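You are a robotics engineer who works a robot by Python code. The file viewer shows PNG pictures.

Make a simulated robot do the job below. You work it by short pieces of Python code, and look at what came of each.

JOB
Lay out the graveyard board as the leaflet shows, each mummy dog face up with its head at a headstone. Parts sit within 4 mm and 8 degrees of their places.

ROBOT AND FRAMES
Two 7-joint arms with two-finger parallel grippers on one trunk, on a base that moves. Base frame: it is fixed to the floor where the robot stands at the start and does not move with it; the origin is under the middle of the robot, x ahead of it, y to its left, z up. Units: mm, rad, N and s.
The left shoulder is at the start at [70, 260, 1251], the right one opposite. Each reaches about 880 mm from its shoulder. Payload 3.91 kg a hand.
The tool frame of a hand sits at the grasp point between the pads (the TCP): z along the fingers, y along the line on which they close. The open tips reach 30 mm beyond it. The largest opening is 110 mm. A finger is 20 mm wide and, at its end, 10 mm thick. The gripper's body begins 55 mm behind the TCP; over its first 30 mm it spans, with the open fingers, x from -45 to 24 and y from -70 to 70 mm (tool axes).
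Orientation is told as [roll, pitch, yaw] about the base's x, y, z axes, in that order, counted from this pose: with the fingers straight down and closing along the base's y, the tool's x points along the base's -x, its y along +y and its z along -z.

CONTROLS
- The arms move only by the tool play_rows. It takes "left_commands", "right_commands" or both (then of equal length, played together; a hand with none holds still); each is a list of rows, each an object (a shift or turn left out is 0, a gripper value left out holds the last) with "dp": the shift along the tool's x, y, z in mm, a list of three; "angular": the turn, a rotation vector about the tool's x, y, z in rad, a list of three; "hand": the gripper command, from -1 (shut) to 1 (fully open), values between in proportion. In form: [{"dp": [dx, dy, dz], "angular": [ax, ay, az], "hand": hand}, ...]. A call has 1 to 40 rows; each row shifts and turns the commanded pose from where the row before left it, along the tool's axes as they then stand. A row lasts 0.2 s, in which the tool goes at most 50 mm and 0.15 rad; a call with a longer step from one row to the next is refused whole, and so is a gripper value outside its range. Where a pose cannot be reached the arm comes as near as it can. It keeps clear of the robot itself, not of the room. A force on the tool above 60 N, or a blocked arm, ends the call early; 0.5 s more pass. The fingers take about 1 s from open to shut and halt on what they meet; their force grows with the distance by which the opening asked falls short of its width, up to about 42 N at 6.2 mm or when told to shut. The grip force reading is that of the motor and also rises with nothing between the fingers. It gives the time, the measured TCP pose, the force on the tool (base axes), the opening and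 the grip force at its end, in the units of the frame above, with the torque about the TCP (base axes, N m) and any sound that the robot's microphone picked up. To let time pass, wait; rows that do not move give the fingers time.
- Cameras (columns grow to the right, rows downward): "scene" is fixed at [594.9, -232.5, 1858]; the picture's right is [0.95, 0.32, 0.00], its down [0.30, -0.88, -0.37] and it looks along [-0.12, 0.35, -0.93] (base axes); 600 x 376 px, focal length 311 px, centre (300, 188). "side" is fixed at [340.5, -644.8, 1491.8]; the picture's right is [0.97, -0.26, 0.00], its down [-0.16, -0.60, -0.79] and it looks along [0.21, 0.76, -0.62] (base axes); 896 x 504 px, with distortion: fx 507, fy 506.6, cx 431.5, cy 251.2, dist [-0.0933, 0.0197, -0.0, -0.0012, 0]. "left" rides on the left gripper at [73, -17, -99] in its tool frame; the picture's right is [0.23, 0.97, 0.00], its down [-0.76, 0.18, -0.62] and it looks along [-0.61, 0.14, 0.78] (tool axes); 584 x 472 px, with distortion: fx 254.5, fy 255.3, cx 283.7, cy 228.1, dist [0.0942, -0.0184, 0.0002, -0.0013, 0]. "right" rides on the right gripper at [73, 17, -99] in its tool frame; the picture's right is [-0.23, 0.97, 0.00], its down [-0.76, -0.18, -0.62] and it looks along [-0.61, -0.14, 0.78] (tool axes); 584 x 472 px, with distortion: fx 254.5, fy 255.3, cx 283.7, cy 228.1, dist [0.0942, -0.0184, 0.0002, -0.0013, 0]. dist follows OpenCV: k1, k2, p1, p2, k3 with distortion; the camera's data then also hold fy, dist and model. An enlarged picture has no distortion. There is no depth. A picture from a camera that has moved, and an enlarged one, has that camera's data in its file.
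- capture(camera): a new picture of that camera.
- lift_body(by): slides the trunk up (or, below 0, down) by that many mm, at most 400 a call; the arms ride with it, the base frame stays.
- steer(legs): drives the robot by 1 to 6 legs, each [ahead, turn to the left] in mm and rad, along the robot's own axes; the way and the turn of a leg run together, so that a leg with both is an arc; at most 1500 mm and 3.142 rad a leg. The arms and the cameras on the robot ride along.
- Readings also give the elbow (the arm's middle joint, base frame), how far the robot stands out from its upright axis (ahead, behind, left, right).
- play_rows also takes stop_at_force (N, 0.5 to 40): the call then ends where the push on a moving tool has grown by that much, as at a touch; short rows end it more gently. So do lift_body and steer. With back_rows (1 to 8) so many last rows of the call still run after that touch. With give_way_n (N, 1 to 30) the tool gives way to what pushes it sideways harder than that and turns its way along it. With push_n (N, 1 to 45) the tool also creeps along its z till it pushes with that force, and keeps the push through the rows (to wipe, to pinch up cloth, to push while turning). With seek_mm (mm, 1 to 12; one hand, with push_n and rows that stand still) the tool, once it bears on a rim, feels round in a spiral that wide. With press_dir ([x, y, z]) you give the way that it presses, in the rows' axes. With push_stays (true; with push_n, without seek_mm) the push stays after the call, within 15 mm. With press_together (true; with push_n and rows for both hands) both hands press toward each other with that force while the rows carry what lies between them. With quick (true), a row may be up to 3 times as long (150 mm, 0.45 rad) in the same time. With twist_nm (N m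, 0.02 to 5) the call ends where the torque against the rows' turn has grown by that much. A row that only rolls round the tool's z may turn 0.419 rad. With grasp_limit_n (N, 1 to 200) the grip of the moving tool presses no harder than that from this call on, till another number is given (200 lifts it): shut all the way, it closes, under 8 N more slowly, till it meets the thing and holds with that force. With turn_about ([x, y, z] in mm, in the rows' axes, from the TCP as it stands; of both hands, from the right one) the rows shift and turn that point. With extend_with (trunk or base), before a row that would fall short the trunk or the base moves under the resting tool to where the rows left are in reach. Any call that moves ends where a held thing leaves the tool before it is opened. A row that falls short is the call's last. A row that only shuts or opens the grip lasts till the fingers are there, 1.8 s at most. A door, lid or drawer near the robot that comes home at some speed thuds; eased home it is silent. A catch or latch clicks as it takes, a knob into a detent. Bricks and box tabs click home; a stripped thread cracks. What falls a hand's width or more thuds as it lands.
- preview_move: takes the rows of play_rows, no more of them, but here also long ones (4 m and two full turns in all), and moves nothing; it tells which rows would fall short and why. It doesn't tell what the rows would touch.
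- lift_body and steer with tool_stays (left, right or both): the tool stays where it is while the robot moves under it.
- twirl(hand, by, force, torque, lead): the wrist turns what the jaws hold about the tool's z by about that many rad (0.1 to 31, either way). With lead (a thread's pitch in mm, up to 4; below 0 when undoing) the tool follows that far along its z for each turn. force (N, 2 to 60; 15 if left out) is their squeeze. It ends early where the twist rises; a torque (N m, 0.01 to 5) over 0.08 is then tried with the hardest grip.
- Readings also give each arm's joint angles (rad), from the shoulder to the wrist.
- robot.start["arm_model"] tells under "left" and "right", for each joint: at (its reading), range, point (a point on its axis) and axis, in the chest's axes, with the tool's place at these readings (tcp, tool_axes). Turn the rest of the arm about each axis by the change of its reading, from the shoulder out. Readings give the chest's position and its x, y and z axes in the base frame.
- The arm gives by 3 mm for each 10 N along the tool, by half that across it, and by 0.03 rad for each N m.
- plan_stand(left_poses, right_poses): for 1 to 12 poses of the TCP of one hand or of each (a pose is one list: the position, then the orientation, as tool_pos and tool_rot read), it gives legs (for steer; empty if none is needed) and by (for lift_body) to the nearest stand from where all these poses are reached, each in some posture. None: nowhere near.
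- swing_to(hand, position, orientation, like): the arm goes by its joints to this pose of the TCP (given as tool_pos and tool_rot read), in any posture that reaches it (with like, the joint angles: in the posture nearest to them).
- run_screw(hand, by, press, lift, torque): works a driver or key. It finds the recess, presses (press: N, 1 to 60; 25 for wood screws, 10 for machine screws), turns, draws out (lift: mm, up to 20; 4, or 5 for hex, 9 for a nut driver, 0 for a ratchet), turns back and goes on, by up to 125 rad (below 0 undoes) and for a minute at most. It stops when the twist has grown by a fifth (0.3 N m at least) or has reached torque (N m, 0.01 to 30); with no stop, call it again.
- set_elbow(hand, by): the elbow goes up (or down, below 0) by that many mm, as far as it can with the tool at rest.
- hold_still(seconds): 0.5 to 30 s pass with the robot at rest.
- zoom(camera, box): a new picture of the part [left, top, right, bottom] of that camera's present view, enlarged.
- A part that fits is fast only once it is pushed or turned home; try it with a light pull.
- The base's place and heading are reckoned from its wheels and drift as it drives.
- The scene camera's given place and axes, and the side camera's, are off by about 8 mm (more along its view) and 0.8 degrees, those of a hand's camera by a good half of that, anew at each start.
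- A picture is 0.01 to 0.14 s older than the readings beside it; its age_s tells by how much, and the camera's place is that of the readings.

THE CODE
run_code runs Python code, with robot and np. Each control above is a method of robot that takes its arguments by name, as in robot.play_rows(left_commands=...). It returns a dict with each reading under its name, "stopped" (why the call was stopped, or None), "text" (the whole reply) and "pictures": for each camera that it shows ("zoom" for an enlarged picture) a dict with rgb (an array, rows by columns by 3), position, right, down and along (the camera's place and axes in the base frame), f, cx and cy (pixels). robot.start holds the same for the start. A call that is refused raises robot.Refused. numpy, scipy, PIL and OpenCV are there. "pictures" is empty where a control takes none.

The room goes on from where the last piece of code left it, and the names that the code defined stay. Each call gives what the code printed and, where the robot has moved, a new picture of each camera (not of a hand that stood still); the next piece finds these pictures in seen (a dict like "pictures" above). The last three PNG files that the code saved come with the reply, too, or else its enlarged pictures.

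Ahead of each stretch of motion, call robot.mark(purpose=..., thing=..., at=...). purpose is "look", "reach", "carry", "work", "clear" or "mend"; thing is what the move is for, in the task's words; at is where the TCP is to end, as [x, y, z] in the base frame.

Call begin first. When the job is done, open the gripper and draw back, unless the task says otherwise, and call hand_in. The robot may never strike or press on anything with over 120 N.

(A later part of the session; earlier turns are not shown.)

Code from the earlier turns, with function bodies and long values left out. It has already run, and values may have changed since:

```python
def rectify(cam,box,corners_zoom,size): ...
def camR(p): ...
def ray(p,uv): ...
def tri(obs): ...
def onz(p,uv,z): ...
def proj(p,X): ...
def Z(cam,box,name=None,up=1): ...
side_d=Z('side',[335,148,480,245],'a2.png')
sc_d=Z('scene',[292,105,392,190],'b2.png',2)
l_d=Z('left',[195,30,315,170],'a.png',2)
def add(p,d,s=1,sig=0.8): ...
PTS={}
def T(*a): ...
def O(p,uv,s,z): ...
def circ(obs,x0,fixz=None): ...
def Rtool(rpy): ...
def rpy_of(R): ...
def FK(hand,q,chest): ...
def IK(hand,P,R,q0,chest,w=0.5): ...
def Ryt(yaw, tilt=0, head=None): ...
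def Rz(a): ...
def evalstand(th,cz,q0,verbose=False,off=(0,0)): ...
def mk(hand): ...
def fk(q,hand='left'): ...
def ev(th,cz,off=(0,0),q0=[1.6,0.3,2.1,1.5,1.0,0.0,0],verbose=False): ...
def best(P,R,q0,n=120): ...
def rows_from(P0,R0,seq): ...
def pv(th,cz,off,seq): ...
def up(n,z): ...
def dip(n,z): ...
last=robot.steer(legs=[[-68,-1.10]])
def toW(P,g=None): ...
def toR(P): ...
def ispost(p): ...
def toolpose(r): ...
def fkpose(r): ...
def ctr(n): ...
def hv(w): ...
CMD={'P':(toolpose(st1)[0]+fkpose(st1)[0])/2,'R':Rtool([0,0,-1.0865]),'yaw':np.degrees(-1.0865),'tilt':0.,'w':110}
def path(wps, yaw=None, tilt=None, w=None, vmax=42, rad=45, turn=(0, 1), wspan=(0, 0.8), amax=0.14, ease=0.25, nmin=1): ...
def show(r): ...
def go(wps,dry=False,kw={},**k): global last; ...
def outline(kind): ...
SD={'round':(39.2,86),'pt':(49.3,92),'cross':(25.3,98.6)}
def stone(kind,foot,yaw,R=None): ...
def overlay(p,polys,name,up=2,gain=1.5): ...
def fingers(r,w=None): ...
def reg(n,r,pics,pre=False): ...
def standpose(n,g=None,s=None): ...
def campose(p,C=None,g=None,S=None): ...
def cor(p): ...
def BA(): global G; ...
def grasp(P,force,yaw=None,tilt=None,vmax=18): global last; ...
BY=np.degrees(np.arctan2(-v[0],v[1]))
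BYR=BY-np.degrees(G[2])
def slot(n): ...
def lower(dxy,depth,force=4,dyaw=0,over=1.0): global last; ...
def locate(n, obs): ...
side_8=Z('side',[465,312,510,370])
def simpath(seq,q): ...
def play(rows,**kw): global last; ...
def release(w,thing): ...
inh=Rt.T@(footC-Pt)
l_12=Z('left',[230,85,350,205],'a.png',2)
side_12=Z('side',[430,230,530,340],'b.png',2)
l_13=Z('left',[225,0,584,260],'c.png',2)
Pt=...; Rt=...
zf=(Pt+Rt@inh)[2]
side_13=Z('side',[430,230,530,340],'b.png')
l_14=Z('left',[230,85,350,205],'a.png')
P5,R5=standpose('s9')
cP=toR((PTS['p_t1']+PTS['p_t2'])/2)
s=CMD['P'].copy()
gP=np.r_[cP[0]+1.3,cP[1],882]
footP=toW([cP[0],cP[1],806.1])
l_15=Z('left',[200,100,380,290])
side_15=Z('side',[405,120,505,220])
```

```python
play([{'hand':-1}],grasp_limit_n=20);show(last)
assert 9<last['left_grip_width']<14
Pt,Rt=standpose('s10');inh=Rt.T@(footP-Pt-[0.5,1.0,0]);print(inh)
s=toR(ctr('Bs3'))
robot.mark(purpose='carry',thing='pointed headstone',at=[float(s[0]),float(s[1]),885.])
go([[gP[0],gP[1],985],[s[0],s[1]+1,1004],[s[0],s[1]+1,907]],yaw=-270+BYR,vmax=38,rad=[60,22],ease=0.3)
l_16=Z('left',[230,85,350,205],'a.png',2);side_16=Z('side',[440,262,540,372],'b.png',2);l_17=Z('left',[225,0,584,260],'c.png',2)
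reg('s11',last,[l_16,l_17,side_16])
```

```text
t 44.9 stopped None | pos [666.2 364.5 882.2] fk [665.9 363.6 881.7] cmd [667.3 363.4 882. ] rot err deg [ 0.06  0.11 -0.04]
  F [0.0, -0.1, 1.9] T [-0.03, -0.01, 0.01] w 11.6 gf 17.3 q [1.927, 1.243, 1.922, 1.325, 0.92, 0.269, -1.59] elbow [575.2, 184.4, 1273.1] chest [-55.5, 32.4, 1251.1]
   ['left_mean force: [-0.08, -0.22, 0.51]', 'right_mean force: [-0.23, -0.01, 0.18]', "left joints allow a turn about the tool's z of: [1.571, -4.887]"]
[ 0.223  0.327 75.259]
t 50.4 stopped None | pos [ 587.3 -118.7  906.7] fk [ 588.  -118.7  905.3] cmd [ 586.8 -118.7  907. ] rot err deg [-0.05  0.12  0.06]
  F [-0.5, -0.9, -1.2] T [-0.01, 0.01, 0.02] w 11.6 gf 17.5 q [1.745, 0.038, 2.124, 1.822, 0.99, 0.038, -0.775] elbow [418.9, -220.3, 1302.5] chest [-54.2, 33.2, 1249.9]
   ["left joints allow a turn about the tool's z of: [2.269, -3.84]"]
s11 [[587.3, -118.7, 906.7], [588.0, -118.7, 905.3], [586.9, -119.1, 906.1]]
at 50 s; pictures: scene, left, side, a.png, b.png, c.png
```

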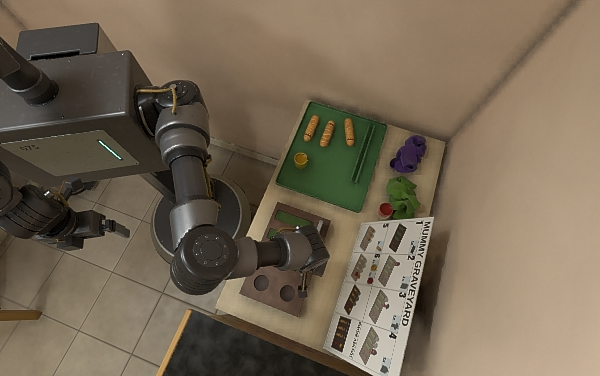

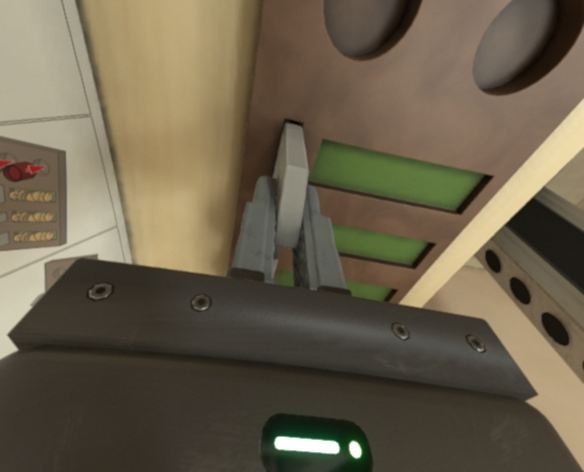

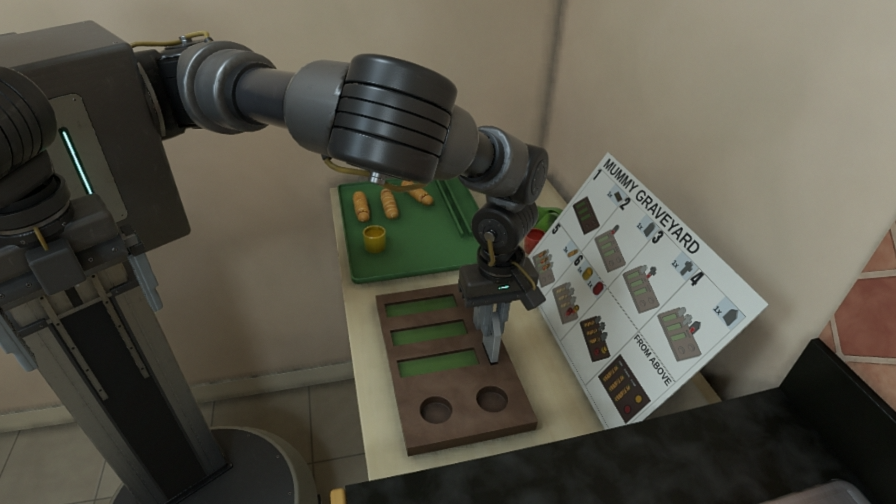

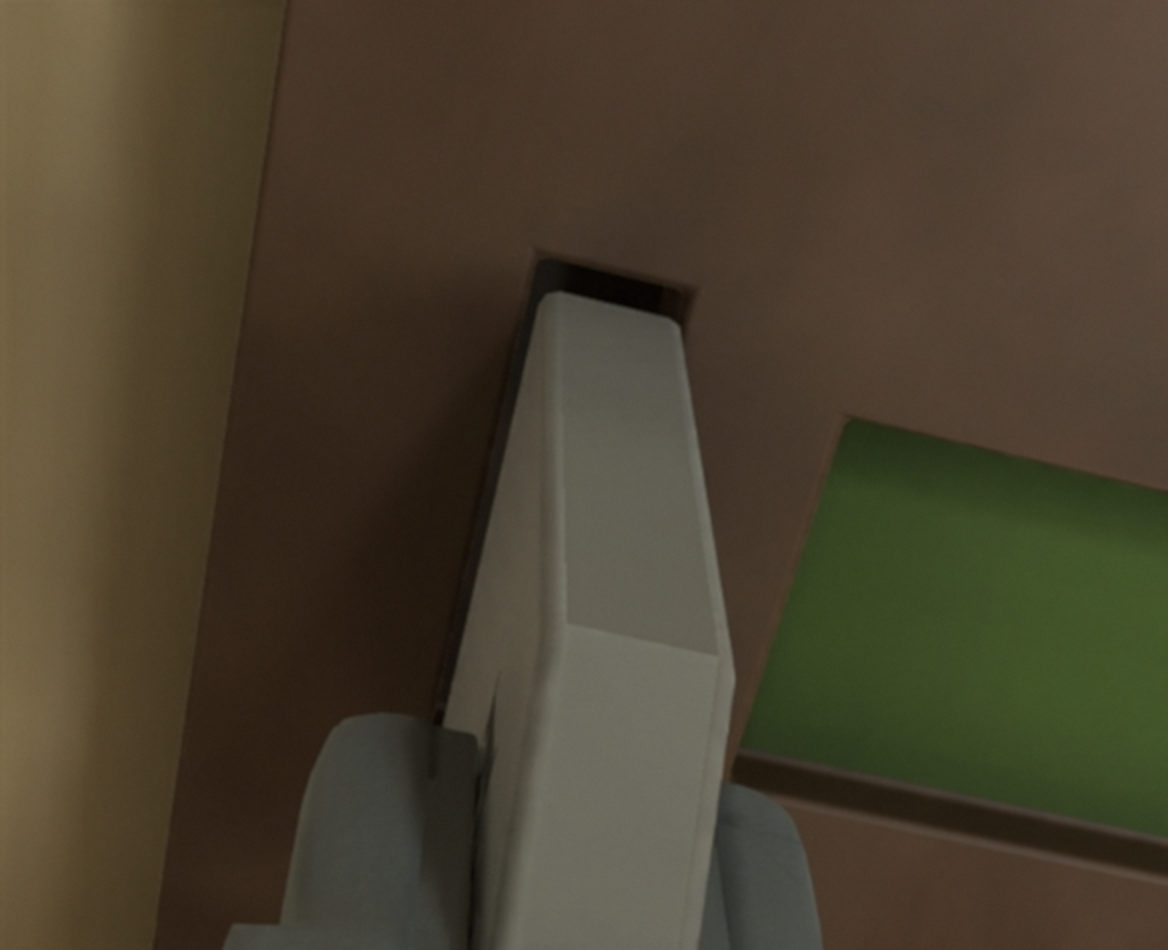

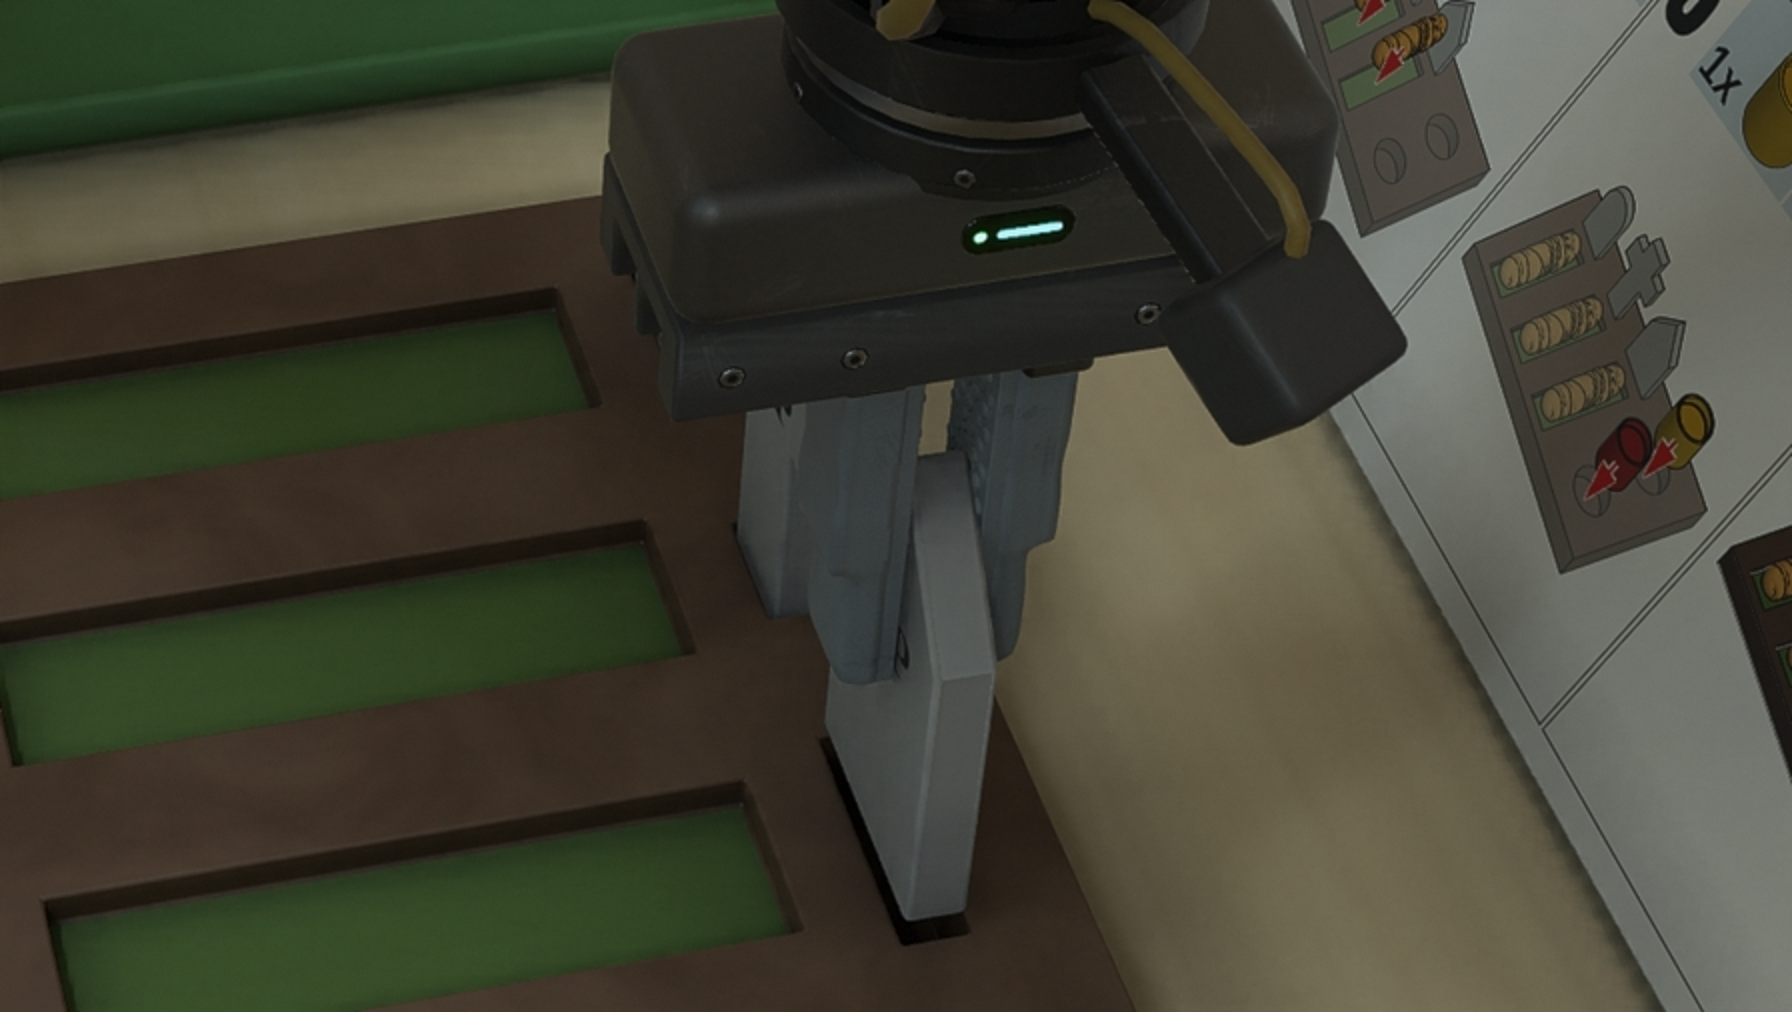

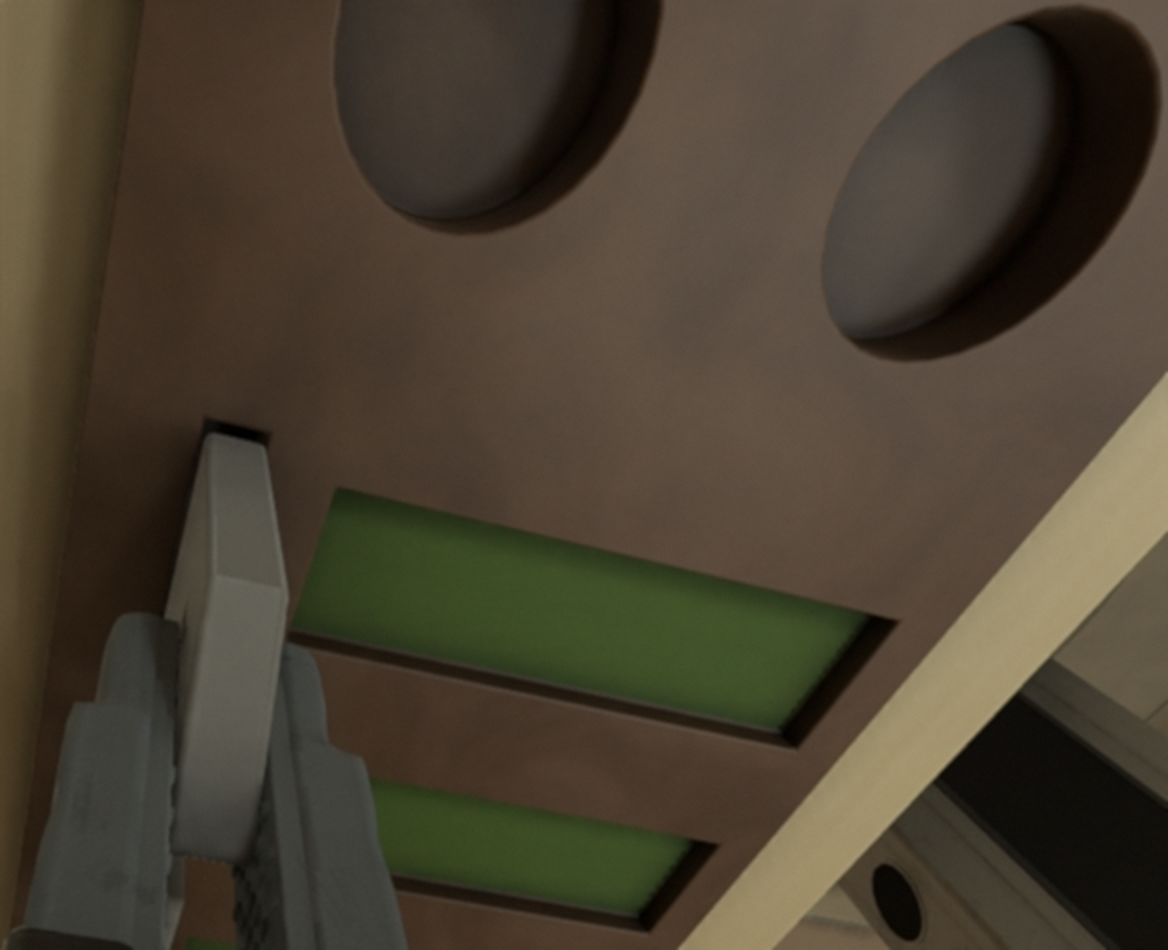

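```python
Pt,Rt=locate('s11',[(l_17,{'Bg3c':(336,487),'Bg3d':(899,620),'Bg3a':(798,749),'Bg2d':(719,844),'Bg2a':(650,932),'Bs3c':(205,417),'Bs3d':(272,432)},2),(side_16,{'h1':(732,377),'h2':(855,358),'h3':(1148,314)},2)])
print('foot by grasp',Pt+Rt@inh,'slot',ctr('Bs3'));zf=(Pt+Rt@inh)[2]
for z in (zf-1,zf,zf+1):
    print(z,'side d,c,a',O(side_16,(905,922),2,z),O(side_16,(966,912),2,z),O(side_16,(825,722),2,z),'left d,c',O(l_16,(680,320),2,z),O(l_16,(545,289),2,z))
print(np.round(slot('Bs3')[0],1))
print('slot in these pics',[O(side_16,u,2,825) for u in((902,946),(971,934),(819,739))],[O(l_16,u,2,825) for u in((697,288),(539,251))])
print(T((side_16,(905,922),2),(l_16,(680,320),2)),T((side_16,(966,912),2),(l_16,(545,289),2)))
```

```text
off [-0.462  0.528 -0.18 ] res 1.5035073177373093
foot by grasp [ 586.957 -119.571  830.597] slot [ 587.224 -120.702  824.994]
829.5970623772479 side d,c,a [ 580.2 -144.6  829.6] [ 591.8 -145.2  829.6] [582.5 -95.4 829.6] left d,c [ 580.6 -145.   829.6] [ 592.1 -145.3  829.6]
830.5970623772479 side d,c,a [ 579.9 -145.3  830.6] [ 591.4 -146.   830.6] [582.1 -96.2 830.6] left d,c [ 580.7 -145.3  830.6] [ 592.1 -145.6  830.6]
831.5970623772479 side d,c,a [ 579.5 -146.1  831.6] [ 591.  -146.8  831.6] [581.8 -97.  831.6] left d,c [ 580.8 -145.5  831.6] [ 592.2 -145.9  831.6]
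[[ 581.9  -94.9  825. ]
 [ 594.8  -95.5  825. ]
 [ 592.7 -146.6  825. ]
 [ 579.6 -145.9  825. ]
 [ 581.9  -94.9  825. ]]
slot in these pics [array([ 579.5, -146.1,  825. ]), array([ 592.6, -146.8,  825. ]), array([581.7, -95.3, 825. ])] [array([ 579.2, -146.4,  825. ]), array([ 592.9, -146.9,  825. ])]
(array([ 580.4, -144.8,  829.5]), [0.2, 0.2]) (array([ 591.9, -145.1,  829.3]), [0.1, 0.1])
at 50 s; pictures: none, as the robot has not moved
```

```python
CMD['P']=toR(Pt)
lower([-0.1,-0.25],21.0,over=1.0)
side_17=Z('side',[440,262,540,372],'b.png');l_18=Z('left',[230,85,350,205],'a.png');reg('s12',last,[side_17,l_18]);P5,R5=standpose('s12');print(P5+R5@inh)
DOG={}
for nm,h,f_ in [('1',[(sc_d,(292,293),2),(l_d,(430,150),2),(side_d,(221,360),1)],[(sc_d,(363,121),2),(l_d,(806,272),2),(side_d,(198,255),1)]),
 ('2',[(sc_d,(507,166),2),(l_d,(738,553),2),(side_d,(336,240),1)],[(sc_d,(439,338),2),(l_d,(393,453),2),(side_d,(369,342),1)]),
 ('3',[(sc_d,(674,331),2),(l_d,(482,833),2),(side_d,(551,274),1)],[(sc_d,(656,150),2),(l_d,(797,795),2),(side_d,(446,194),1)])]:
    H,e1=T(*h);F,e2=T(*f_);c=(H+F)/2;ang=np.degrees(np.arctan2(*(H-F)[1::-1]));DOG[nm]=(c,ang)
    e=Rz(np.radians(ang)).T@((PTS['e%sa'%nm]+PTS['e%sb'%nm])/2-c)
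    print(nm,toR(c),ang,np.linalg.norm(H-F),'eyes',e)
def dogpoly(c,ang,L=92.5,r=15):
    a=np.linspace(-np.pi/2,np.pi/2,12);o=np.r_[np.c_[L/2+r*np.cos(a),r*np.sin(a)],np.c_[-L/2-r*np.cos(a),-r*np.sin(a)]];o=np.r_[o,o[:1]]
    return [np.c_[o,np.zeros(len(o))]@Rz(np.radians(ang)).T+c]
overlay(l_d,sum([dogpoly(*DOG[k]) for k in DOG],[]),'c.png')
for z in (817,818,819): print(z,O(side_8,(650,667),2,z),PTS['Bg3b'])
```

```text
t 52.3 stopped None | pos [ 588.  -119.4  885.3] fk [ 588.5 -118.   885. ] cmd [ 586.8 -118.6  883.9] rot err deg [0.07 0.23 0.06]
  F [-0.8, 0.5, -0.6] T [0.0, 0.04, -0.01] w 11.6 gf 18.0 q [1.702, 0.049, 2.147, 1.789, 0.977, 0.012, -0.754] elbow [421.8, -220.0, 1280.7] chest [-54.3, 33.2, 1249.9]
   ["left joints allow a turn about the tool's z of: [2.269, -3.84]"]
s12 [[588.0, -119.4, 885.3], [588.5, -118.0, 885.0], [586.9, -119.4, 886.1]]
[ 587.693 -120.111  810.237]
1 [447.528 401.209 818.55 ] -92.47077709492014 92.7906245264035 eyes [35.154  1.206 10.684]
2 [515.231 399.115 818.35 ] 87.77123503881441 92.5705136639092 eyes [35.213  1.305 10.647]
3 [594.03  431.938 818.1  ] -70.31714442386725 92.93513867208677 eyes [35.461  1.101 10.779]
817 [ 564.6 -101.2  817. ] [ 564.847 -101.413  824.971]
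818 [ 564.2 -102.   818. ] [ 564.847 -101.413  824.971]
819 [ 563.9 -102.8  819. ] [ 564.847 -101.413  824.971]
at 52 s; pictures: scene, left, side, b.png, a.png, c.png
```

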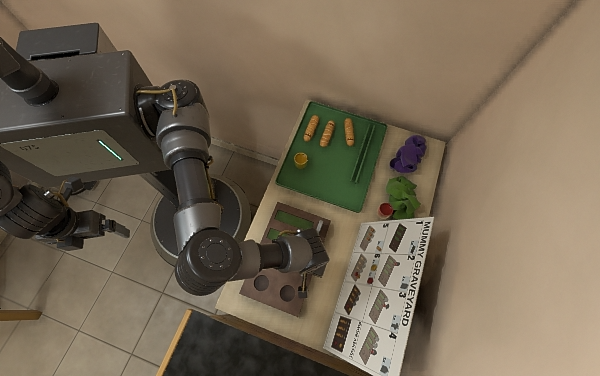

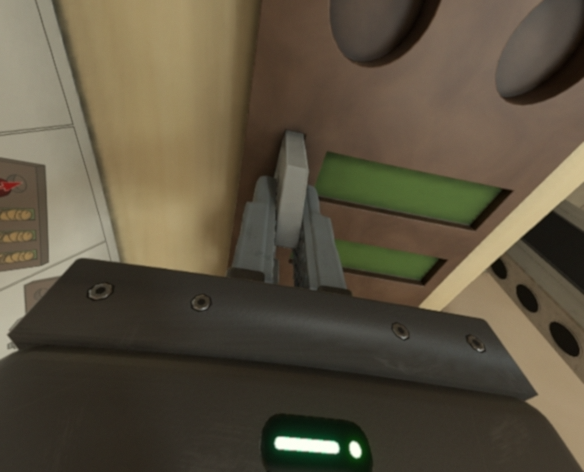

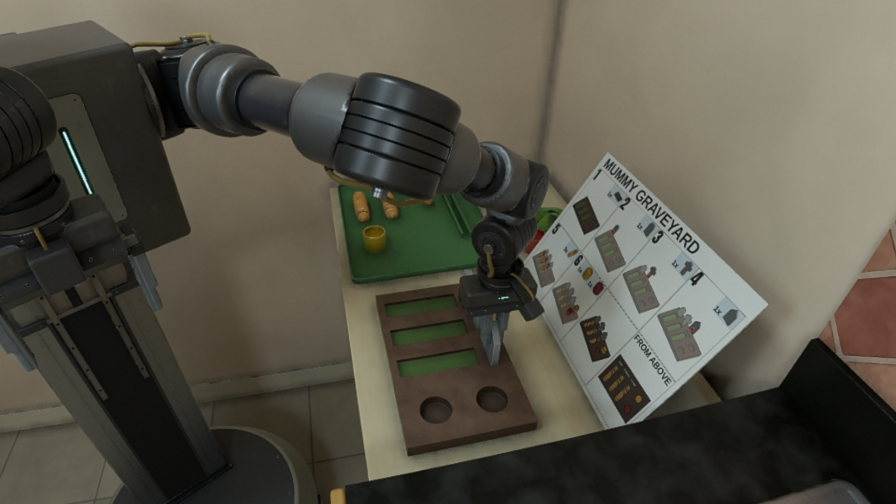

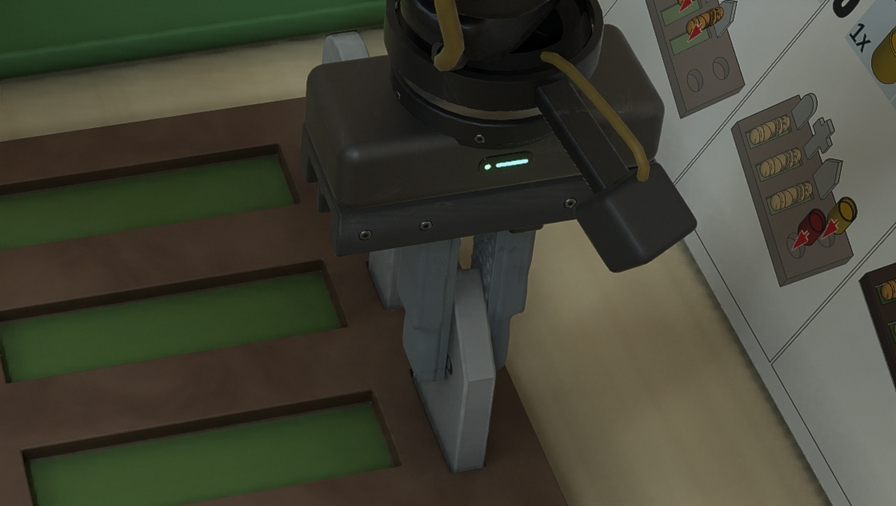

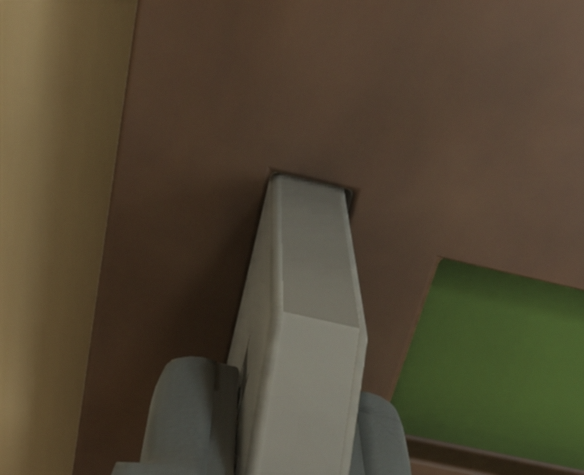

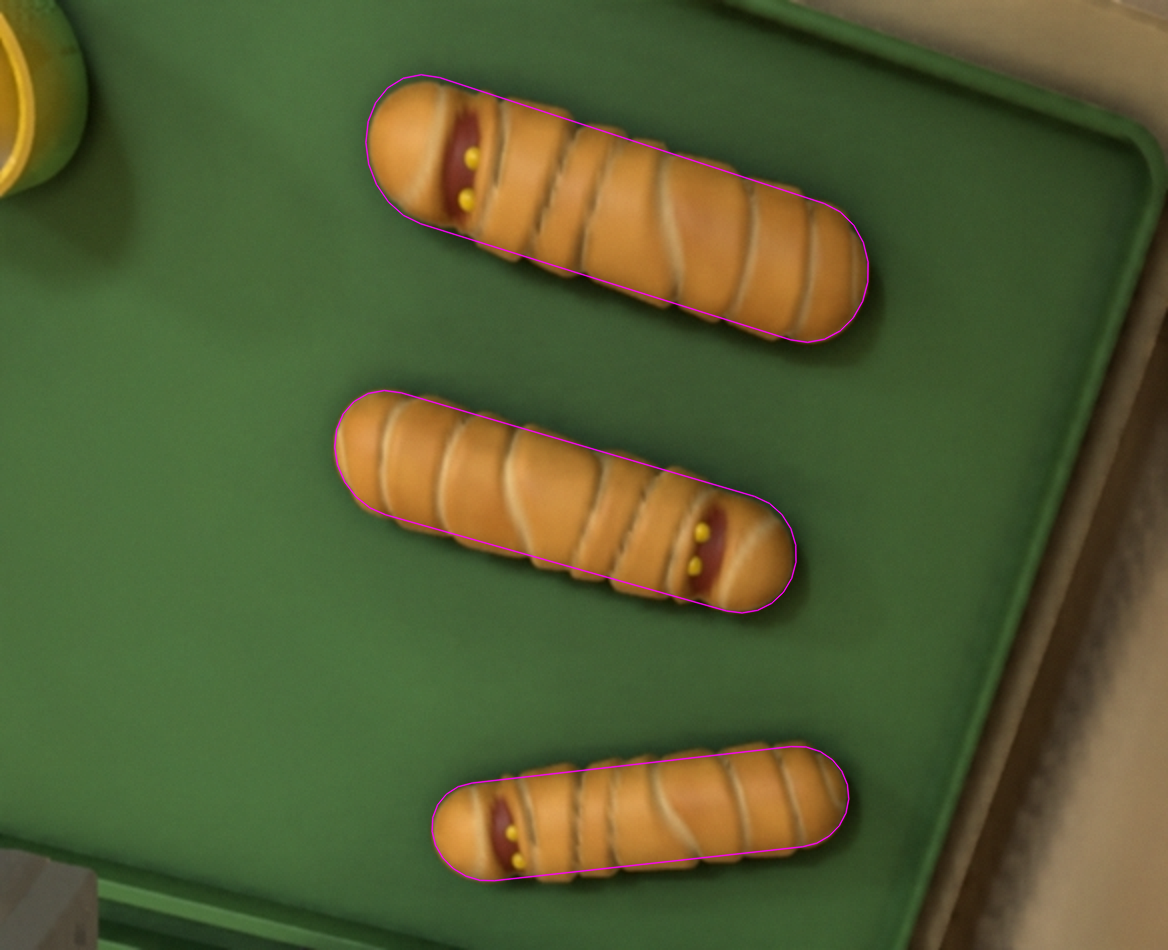

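```python
print('tray rim',O(sc_d,(222,150),2,815))
release(50,'pointed headstone')
c,ang=DOG['1'];gD=toR(c);gD[2]=843.5
s=CMD['P'].copy()
robot.mark(purpose='reach',thing='mummy dog',at=[float(v) for v in gD])
go([[s[0],s[1],975],[520,120,960],[gD[0],gD[1],915],[gD[0],gD[1],872]],yaw=ang-180,vmax=40,rad=[26,100,32],ease=0.3)
l_19=Z('left',[190,40,390,280]);side_19=Z('side',[320,120,440,235]);reg('s13',last,[l_19,side_19])
overlay(l_19,dogpoly(c,ang)+fingers(last),'a.png');overlay(side_19,dogpoly(c,ang)+fingers(last),'b.png',up=1)
```

```text
tray rim [394.8 415.7 815. ]
released 49.7 None
t 58.3 stopped None | pos [447.  400.2 874.8] fk [447.3 400.9 873.8] cmd [447.5 401.2 872. ] rot err deg [-0.05  0.23  0.25]
  F [0.2, 0.5, -0.1] T [0.01, -0.01, -0.03] w 49.7 gf 0.1 q [1.922, 1.384, 1.754, 1.939, 1.051, -0.119, -2.236] elbow [562.7, 234.3, 1258.3] chest [-55.1, 33.8, 1250.3]
   ["left joints allow a turn about the tool's z of: [0.698, -5.236]"]
s13 [[447.0, 400.2, 874.8], [447.3, 400.9, 873.8], [446.8, 399.4, 874.0]]
at 58 s; pictures: scene, left, side, a.png, b.png
```

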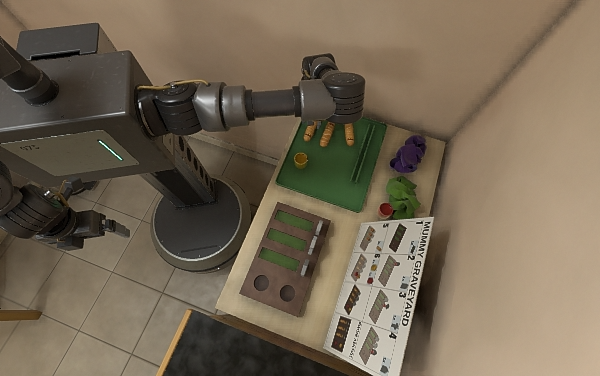

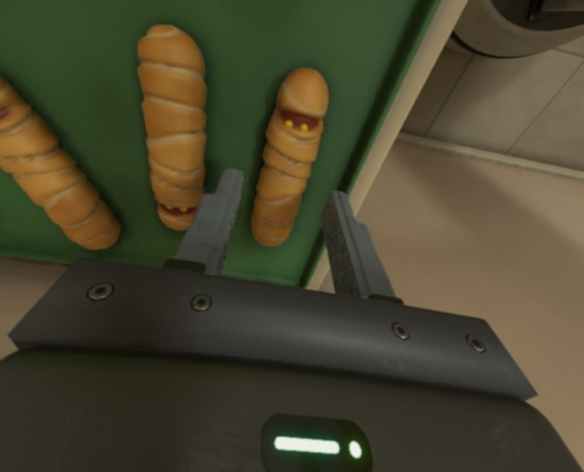

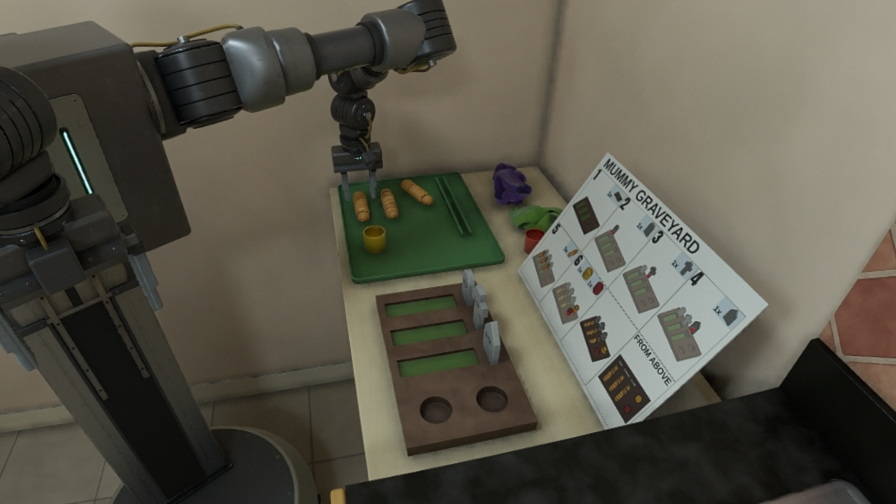

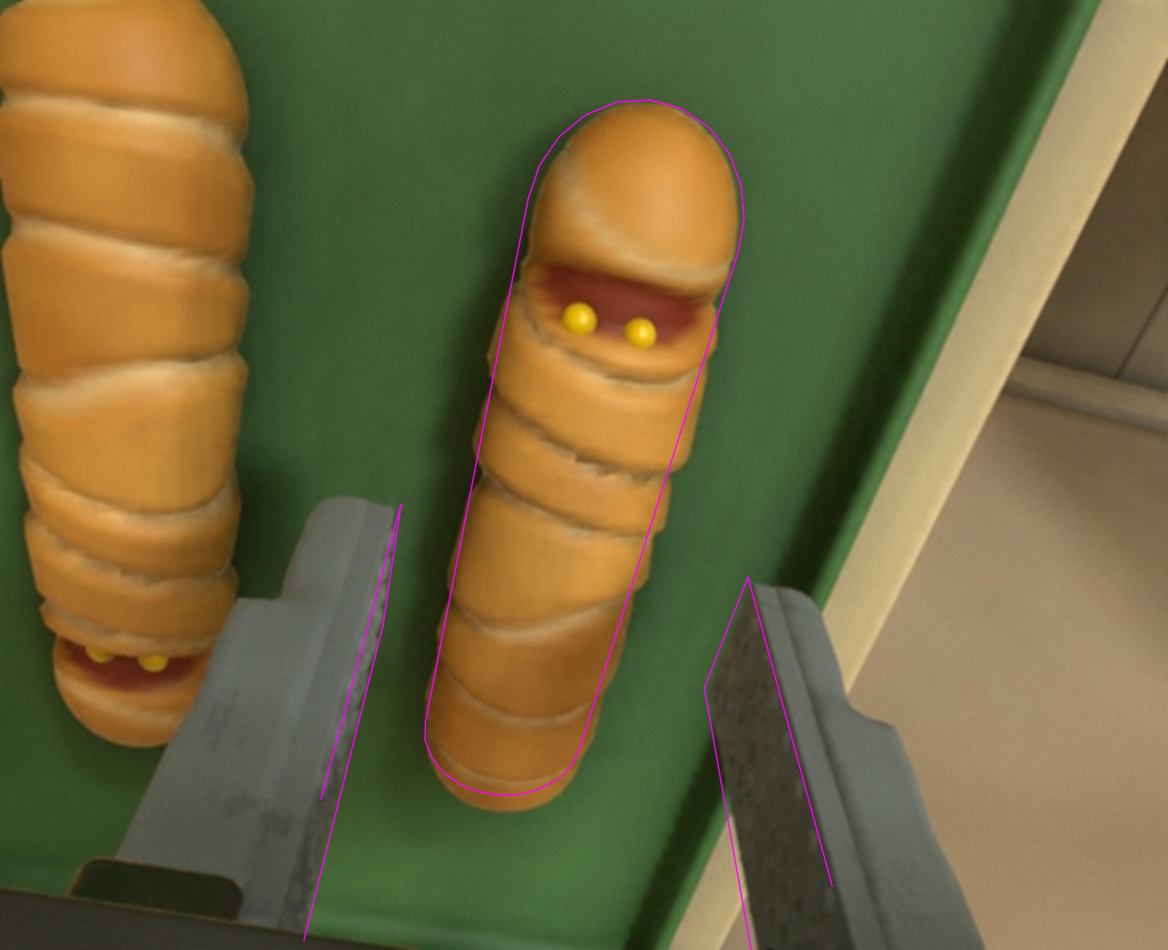

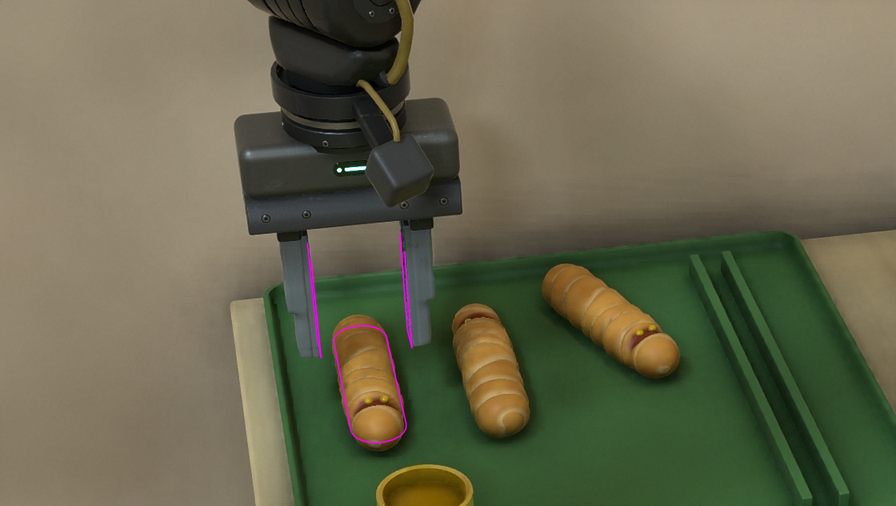

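```python
Pt,Rt=locate('s13',[(l_19,{'e1b':(579,319),'e1a':(640,333)},2),(side_19,{'h1':(266,218),'h2':(306,214),'h4':(444,201)},1)])
CMD['P']=toR(Pt)
grasp(gD,10,vmax=14)
l_20=Z('left',[190,40,390,280]);side_20=Z('side',[320,130,440,245]);reg('s14',last,[l_20,side_20])
overlay(l_20,dogpoly(c,ang),'a.png');overlay(side_20,dogpoly(c,ang),'b.png',up=1)
```

```text
off [ 0.195  0.413 -0.372] res 0.8534530860903544
t 61.2 stopped None | pos [449.  401.2 843. ] fk [448.2 402.4 843.6] cmd [447.5 401.2 843.5] rot err deg [-0.05  0.23  0.25]
  F [-1.4, -1.0, 0.7] T [0.0, -0.01, -0.02] w 32.0 gf 10.6 q [1.958, 1.433, 1.834, 1.883, 0.934, -0.133, -2.217] elbow [551.3, 247.7, 1248.7] chest [-55.1, 33.6, 1250.3]
   ['left_mean force: [0.19, 0.07, 0.04]', 'right_mean force: [0.04, 0.17, 0.0]', "left joints allow a turn about the tool's z of: [0.698, -5.236]"]
s14 [[449.0, 401.2, 843.0], [448.2, 402.4, 843.6], [447.4, 402.4, 843.3]]
at 61 s; pictures: scene, left, side, a.png, b.png
```

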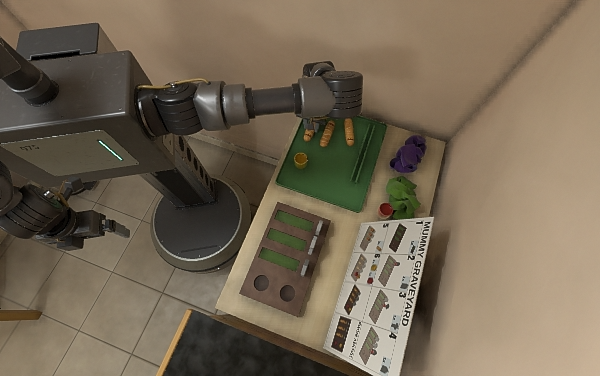

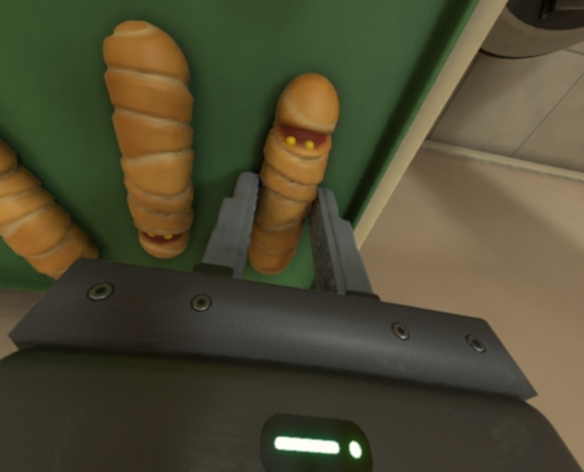

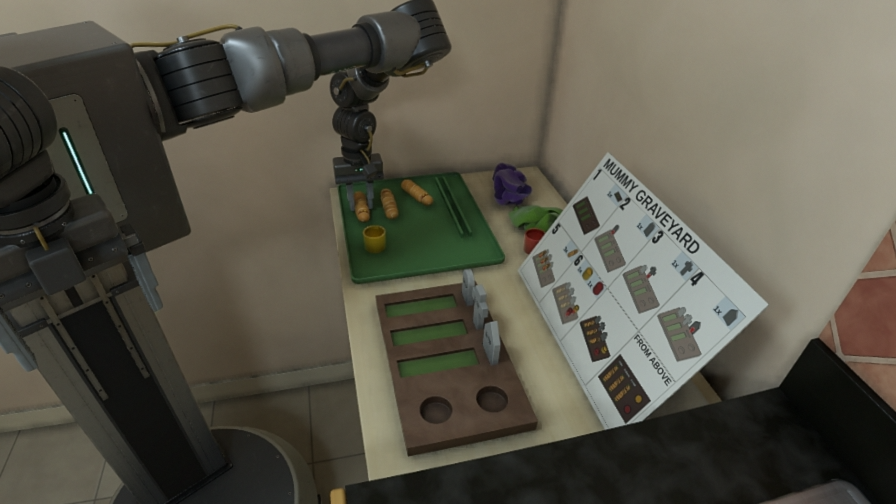

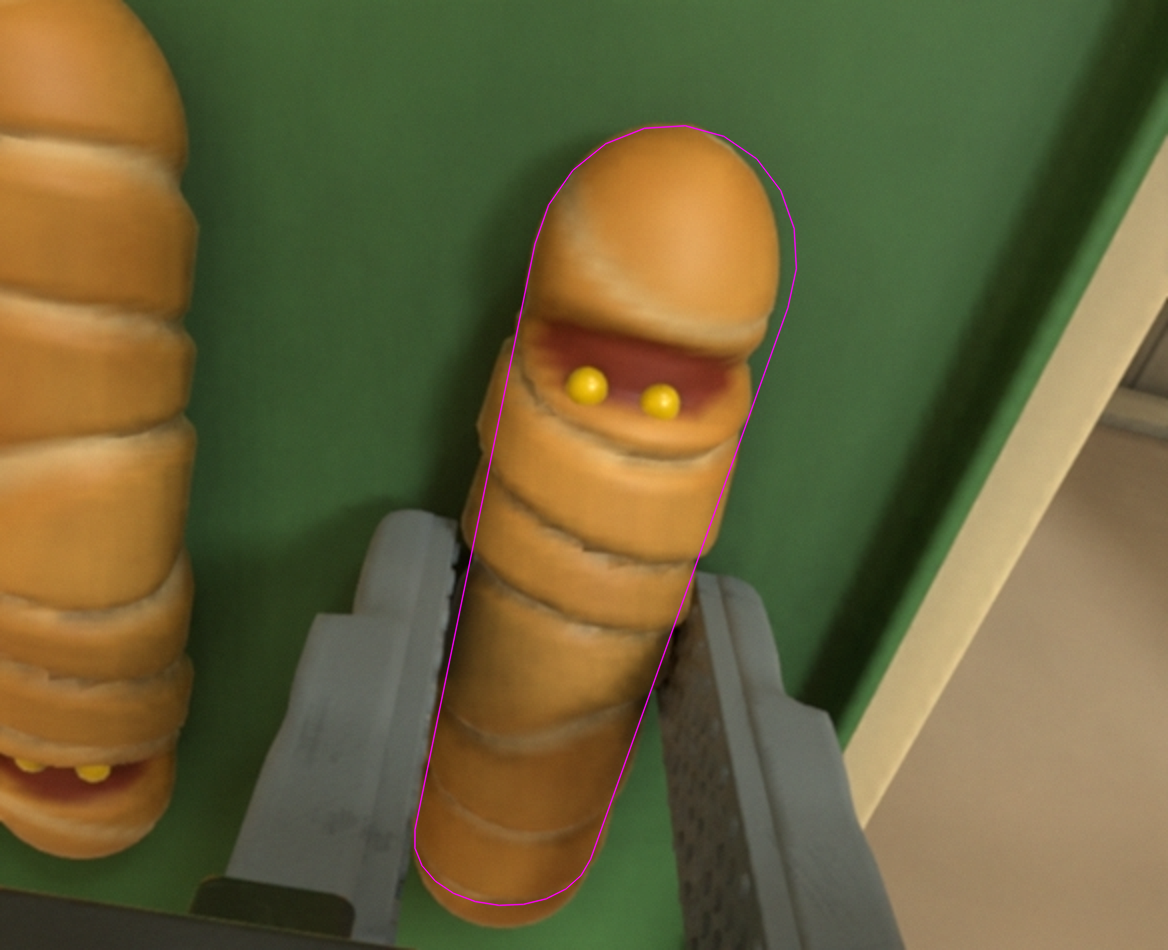

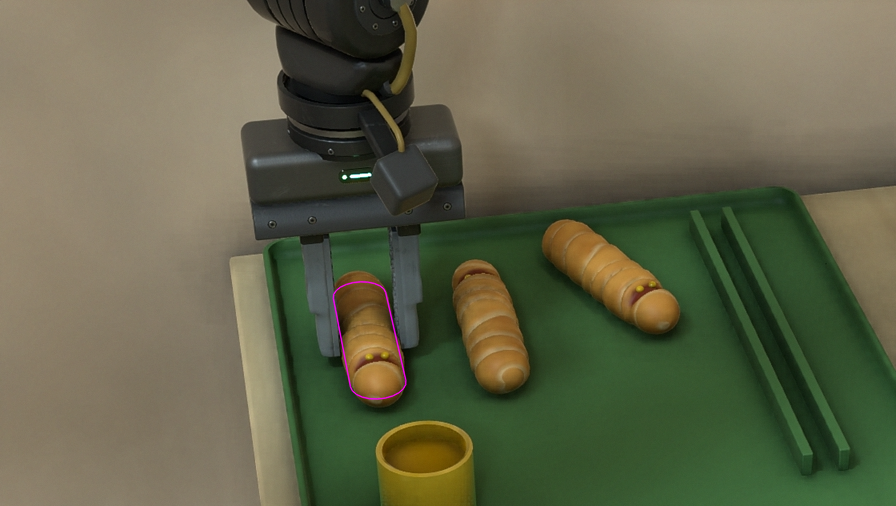

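```python
Pt,Rt=standpose('s14');inh=Rt.T@(c-Pt);inh[1]=0;print(inh)
g=toR(ctr('Bg3'))-[inh[0],0,0]
robot.mark(purpose='carry',thing='mummy dog',at=[float(g[0]),float(g[1]),856.])
go([[gD[0],gD[1],908],[500,130,908],[g[0]-1,g[1],895],[g[0]-1,g[1],869]],yaw=-180+BYR,turn=(0.08,0.8),vmax=36,rad=[42,80,20],ease=0.25)
l_21=Z('left',[190,40,390,280]);side_21=Z('side',[385,290,505,395]);reg('s15',last,[l_21,side_21])
Pt,Rt=standpose('s15');cd=Pt+Rt@inh;print(cd,ctr('Bg3'))
overlay(l_21,dogpoly(cd,BY)+slot('Bg3'),'a.png');overlay(side_21,dogpoly(cd,BY)+slot('Bg3'),'b.png',up=2)
```

```text
[ 0.767  0.    24.747]
t 66.2 stopped None | pos [ 494.6 -116.9  868.9] fk [ 494.6 -116.   868.7] cmd [ 494.9 -116.2  869. ] rot err deg [ 0.    0.06 -0.04]
  F [0.0, 0.3, -0.7] T [-0.02, 0.03, 0.03] w 32.0 gf 9.9 q [1.693, -0.115, 2.239, 2.068, 0.93, -0.183, 0.768] elbow [365.4, -252.6, 1277.1] chest [-55.1, 33.7, 1250.0]
   ["left joints allow a turn about the tool's z of: [3.84, -2.269]"]
s15 [[494.6, -116.9, 868.9], [494.6, -116.0, 868.7], [493.7, -116.8, 868.3]]
[ 495.501 -117.441  843.865] [ 497.164 -117.024  824.982]
at 66 s; pictures: scene, left, side, a.png, b.png
```

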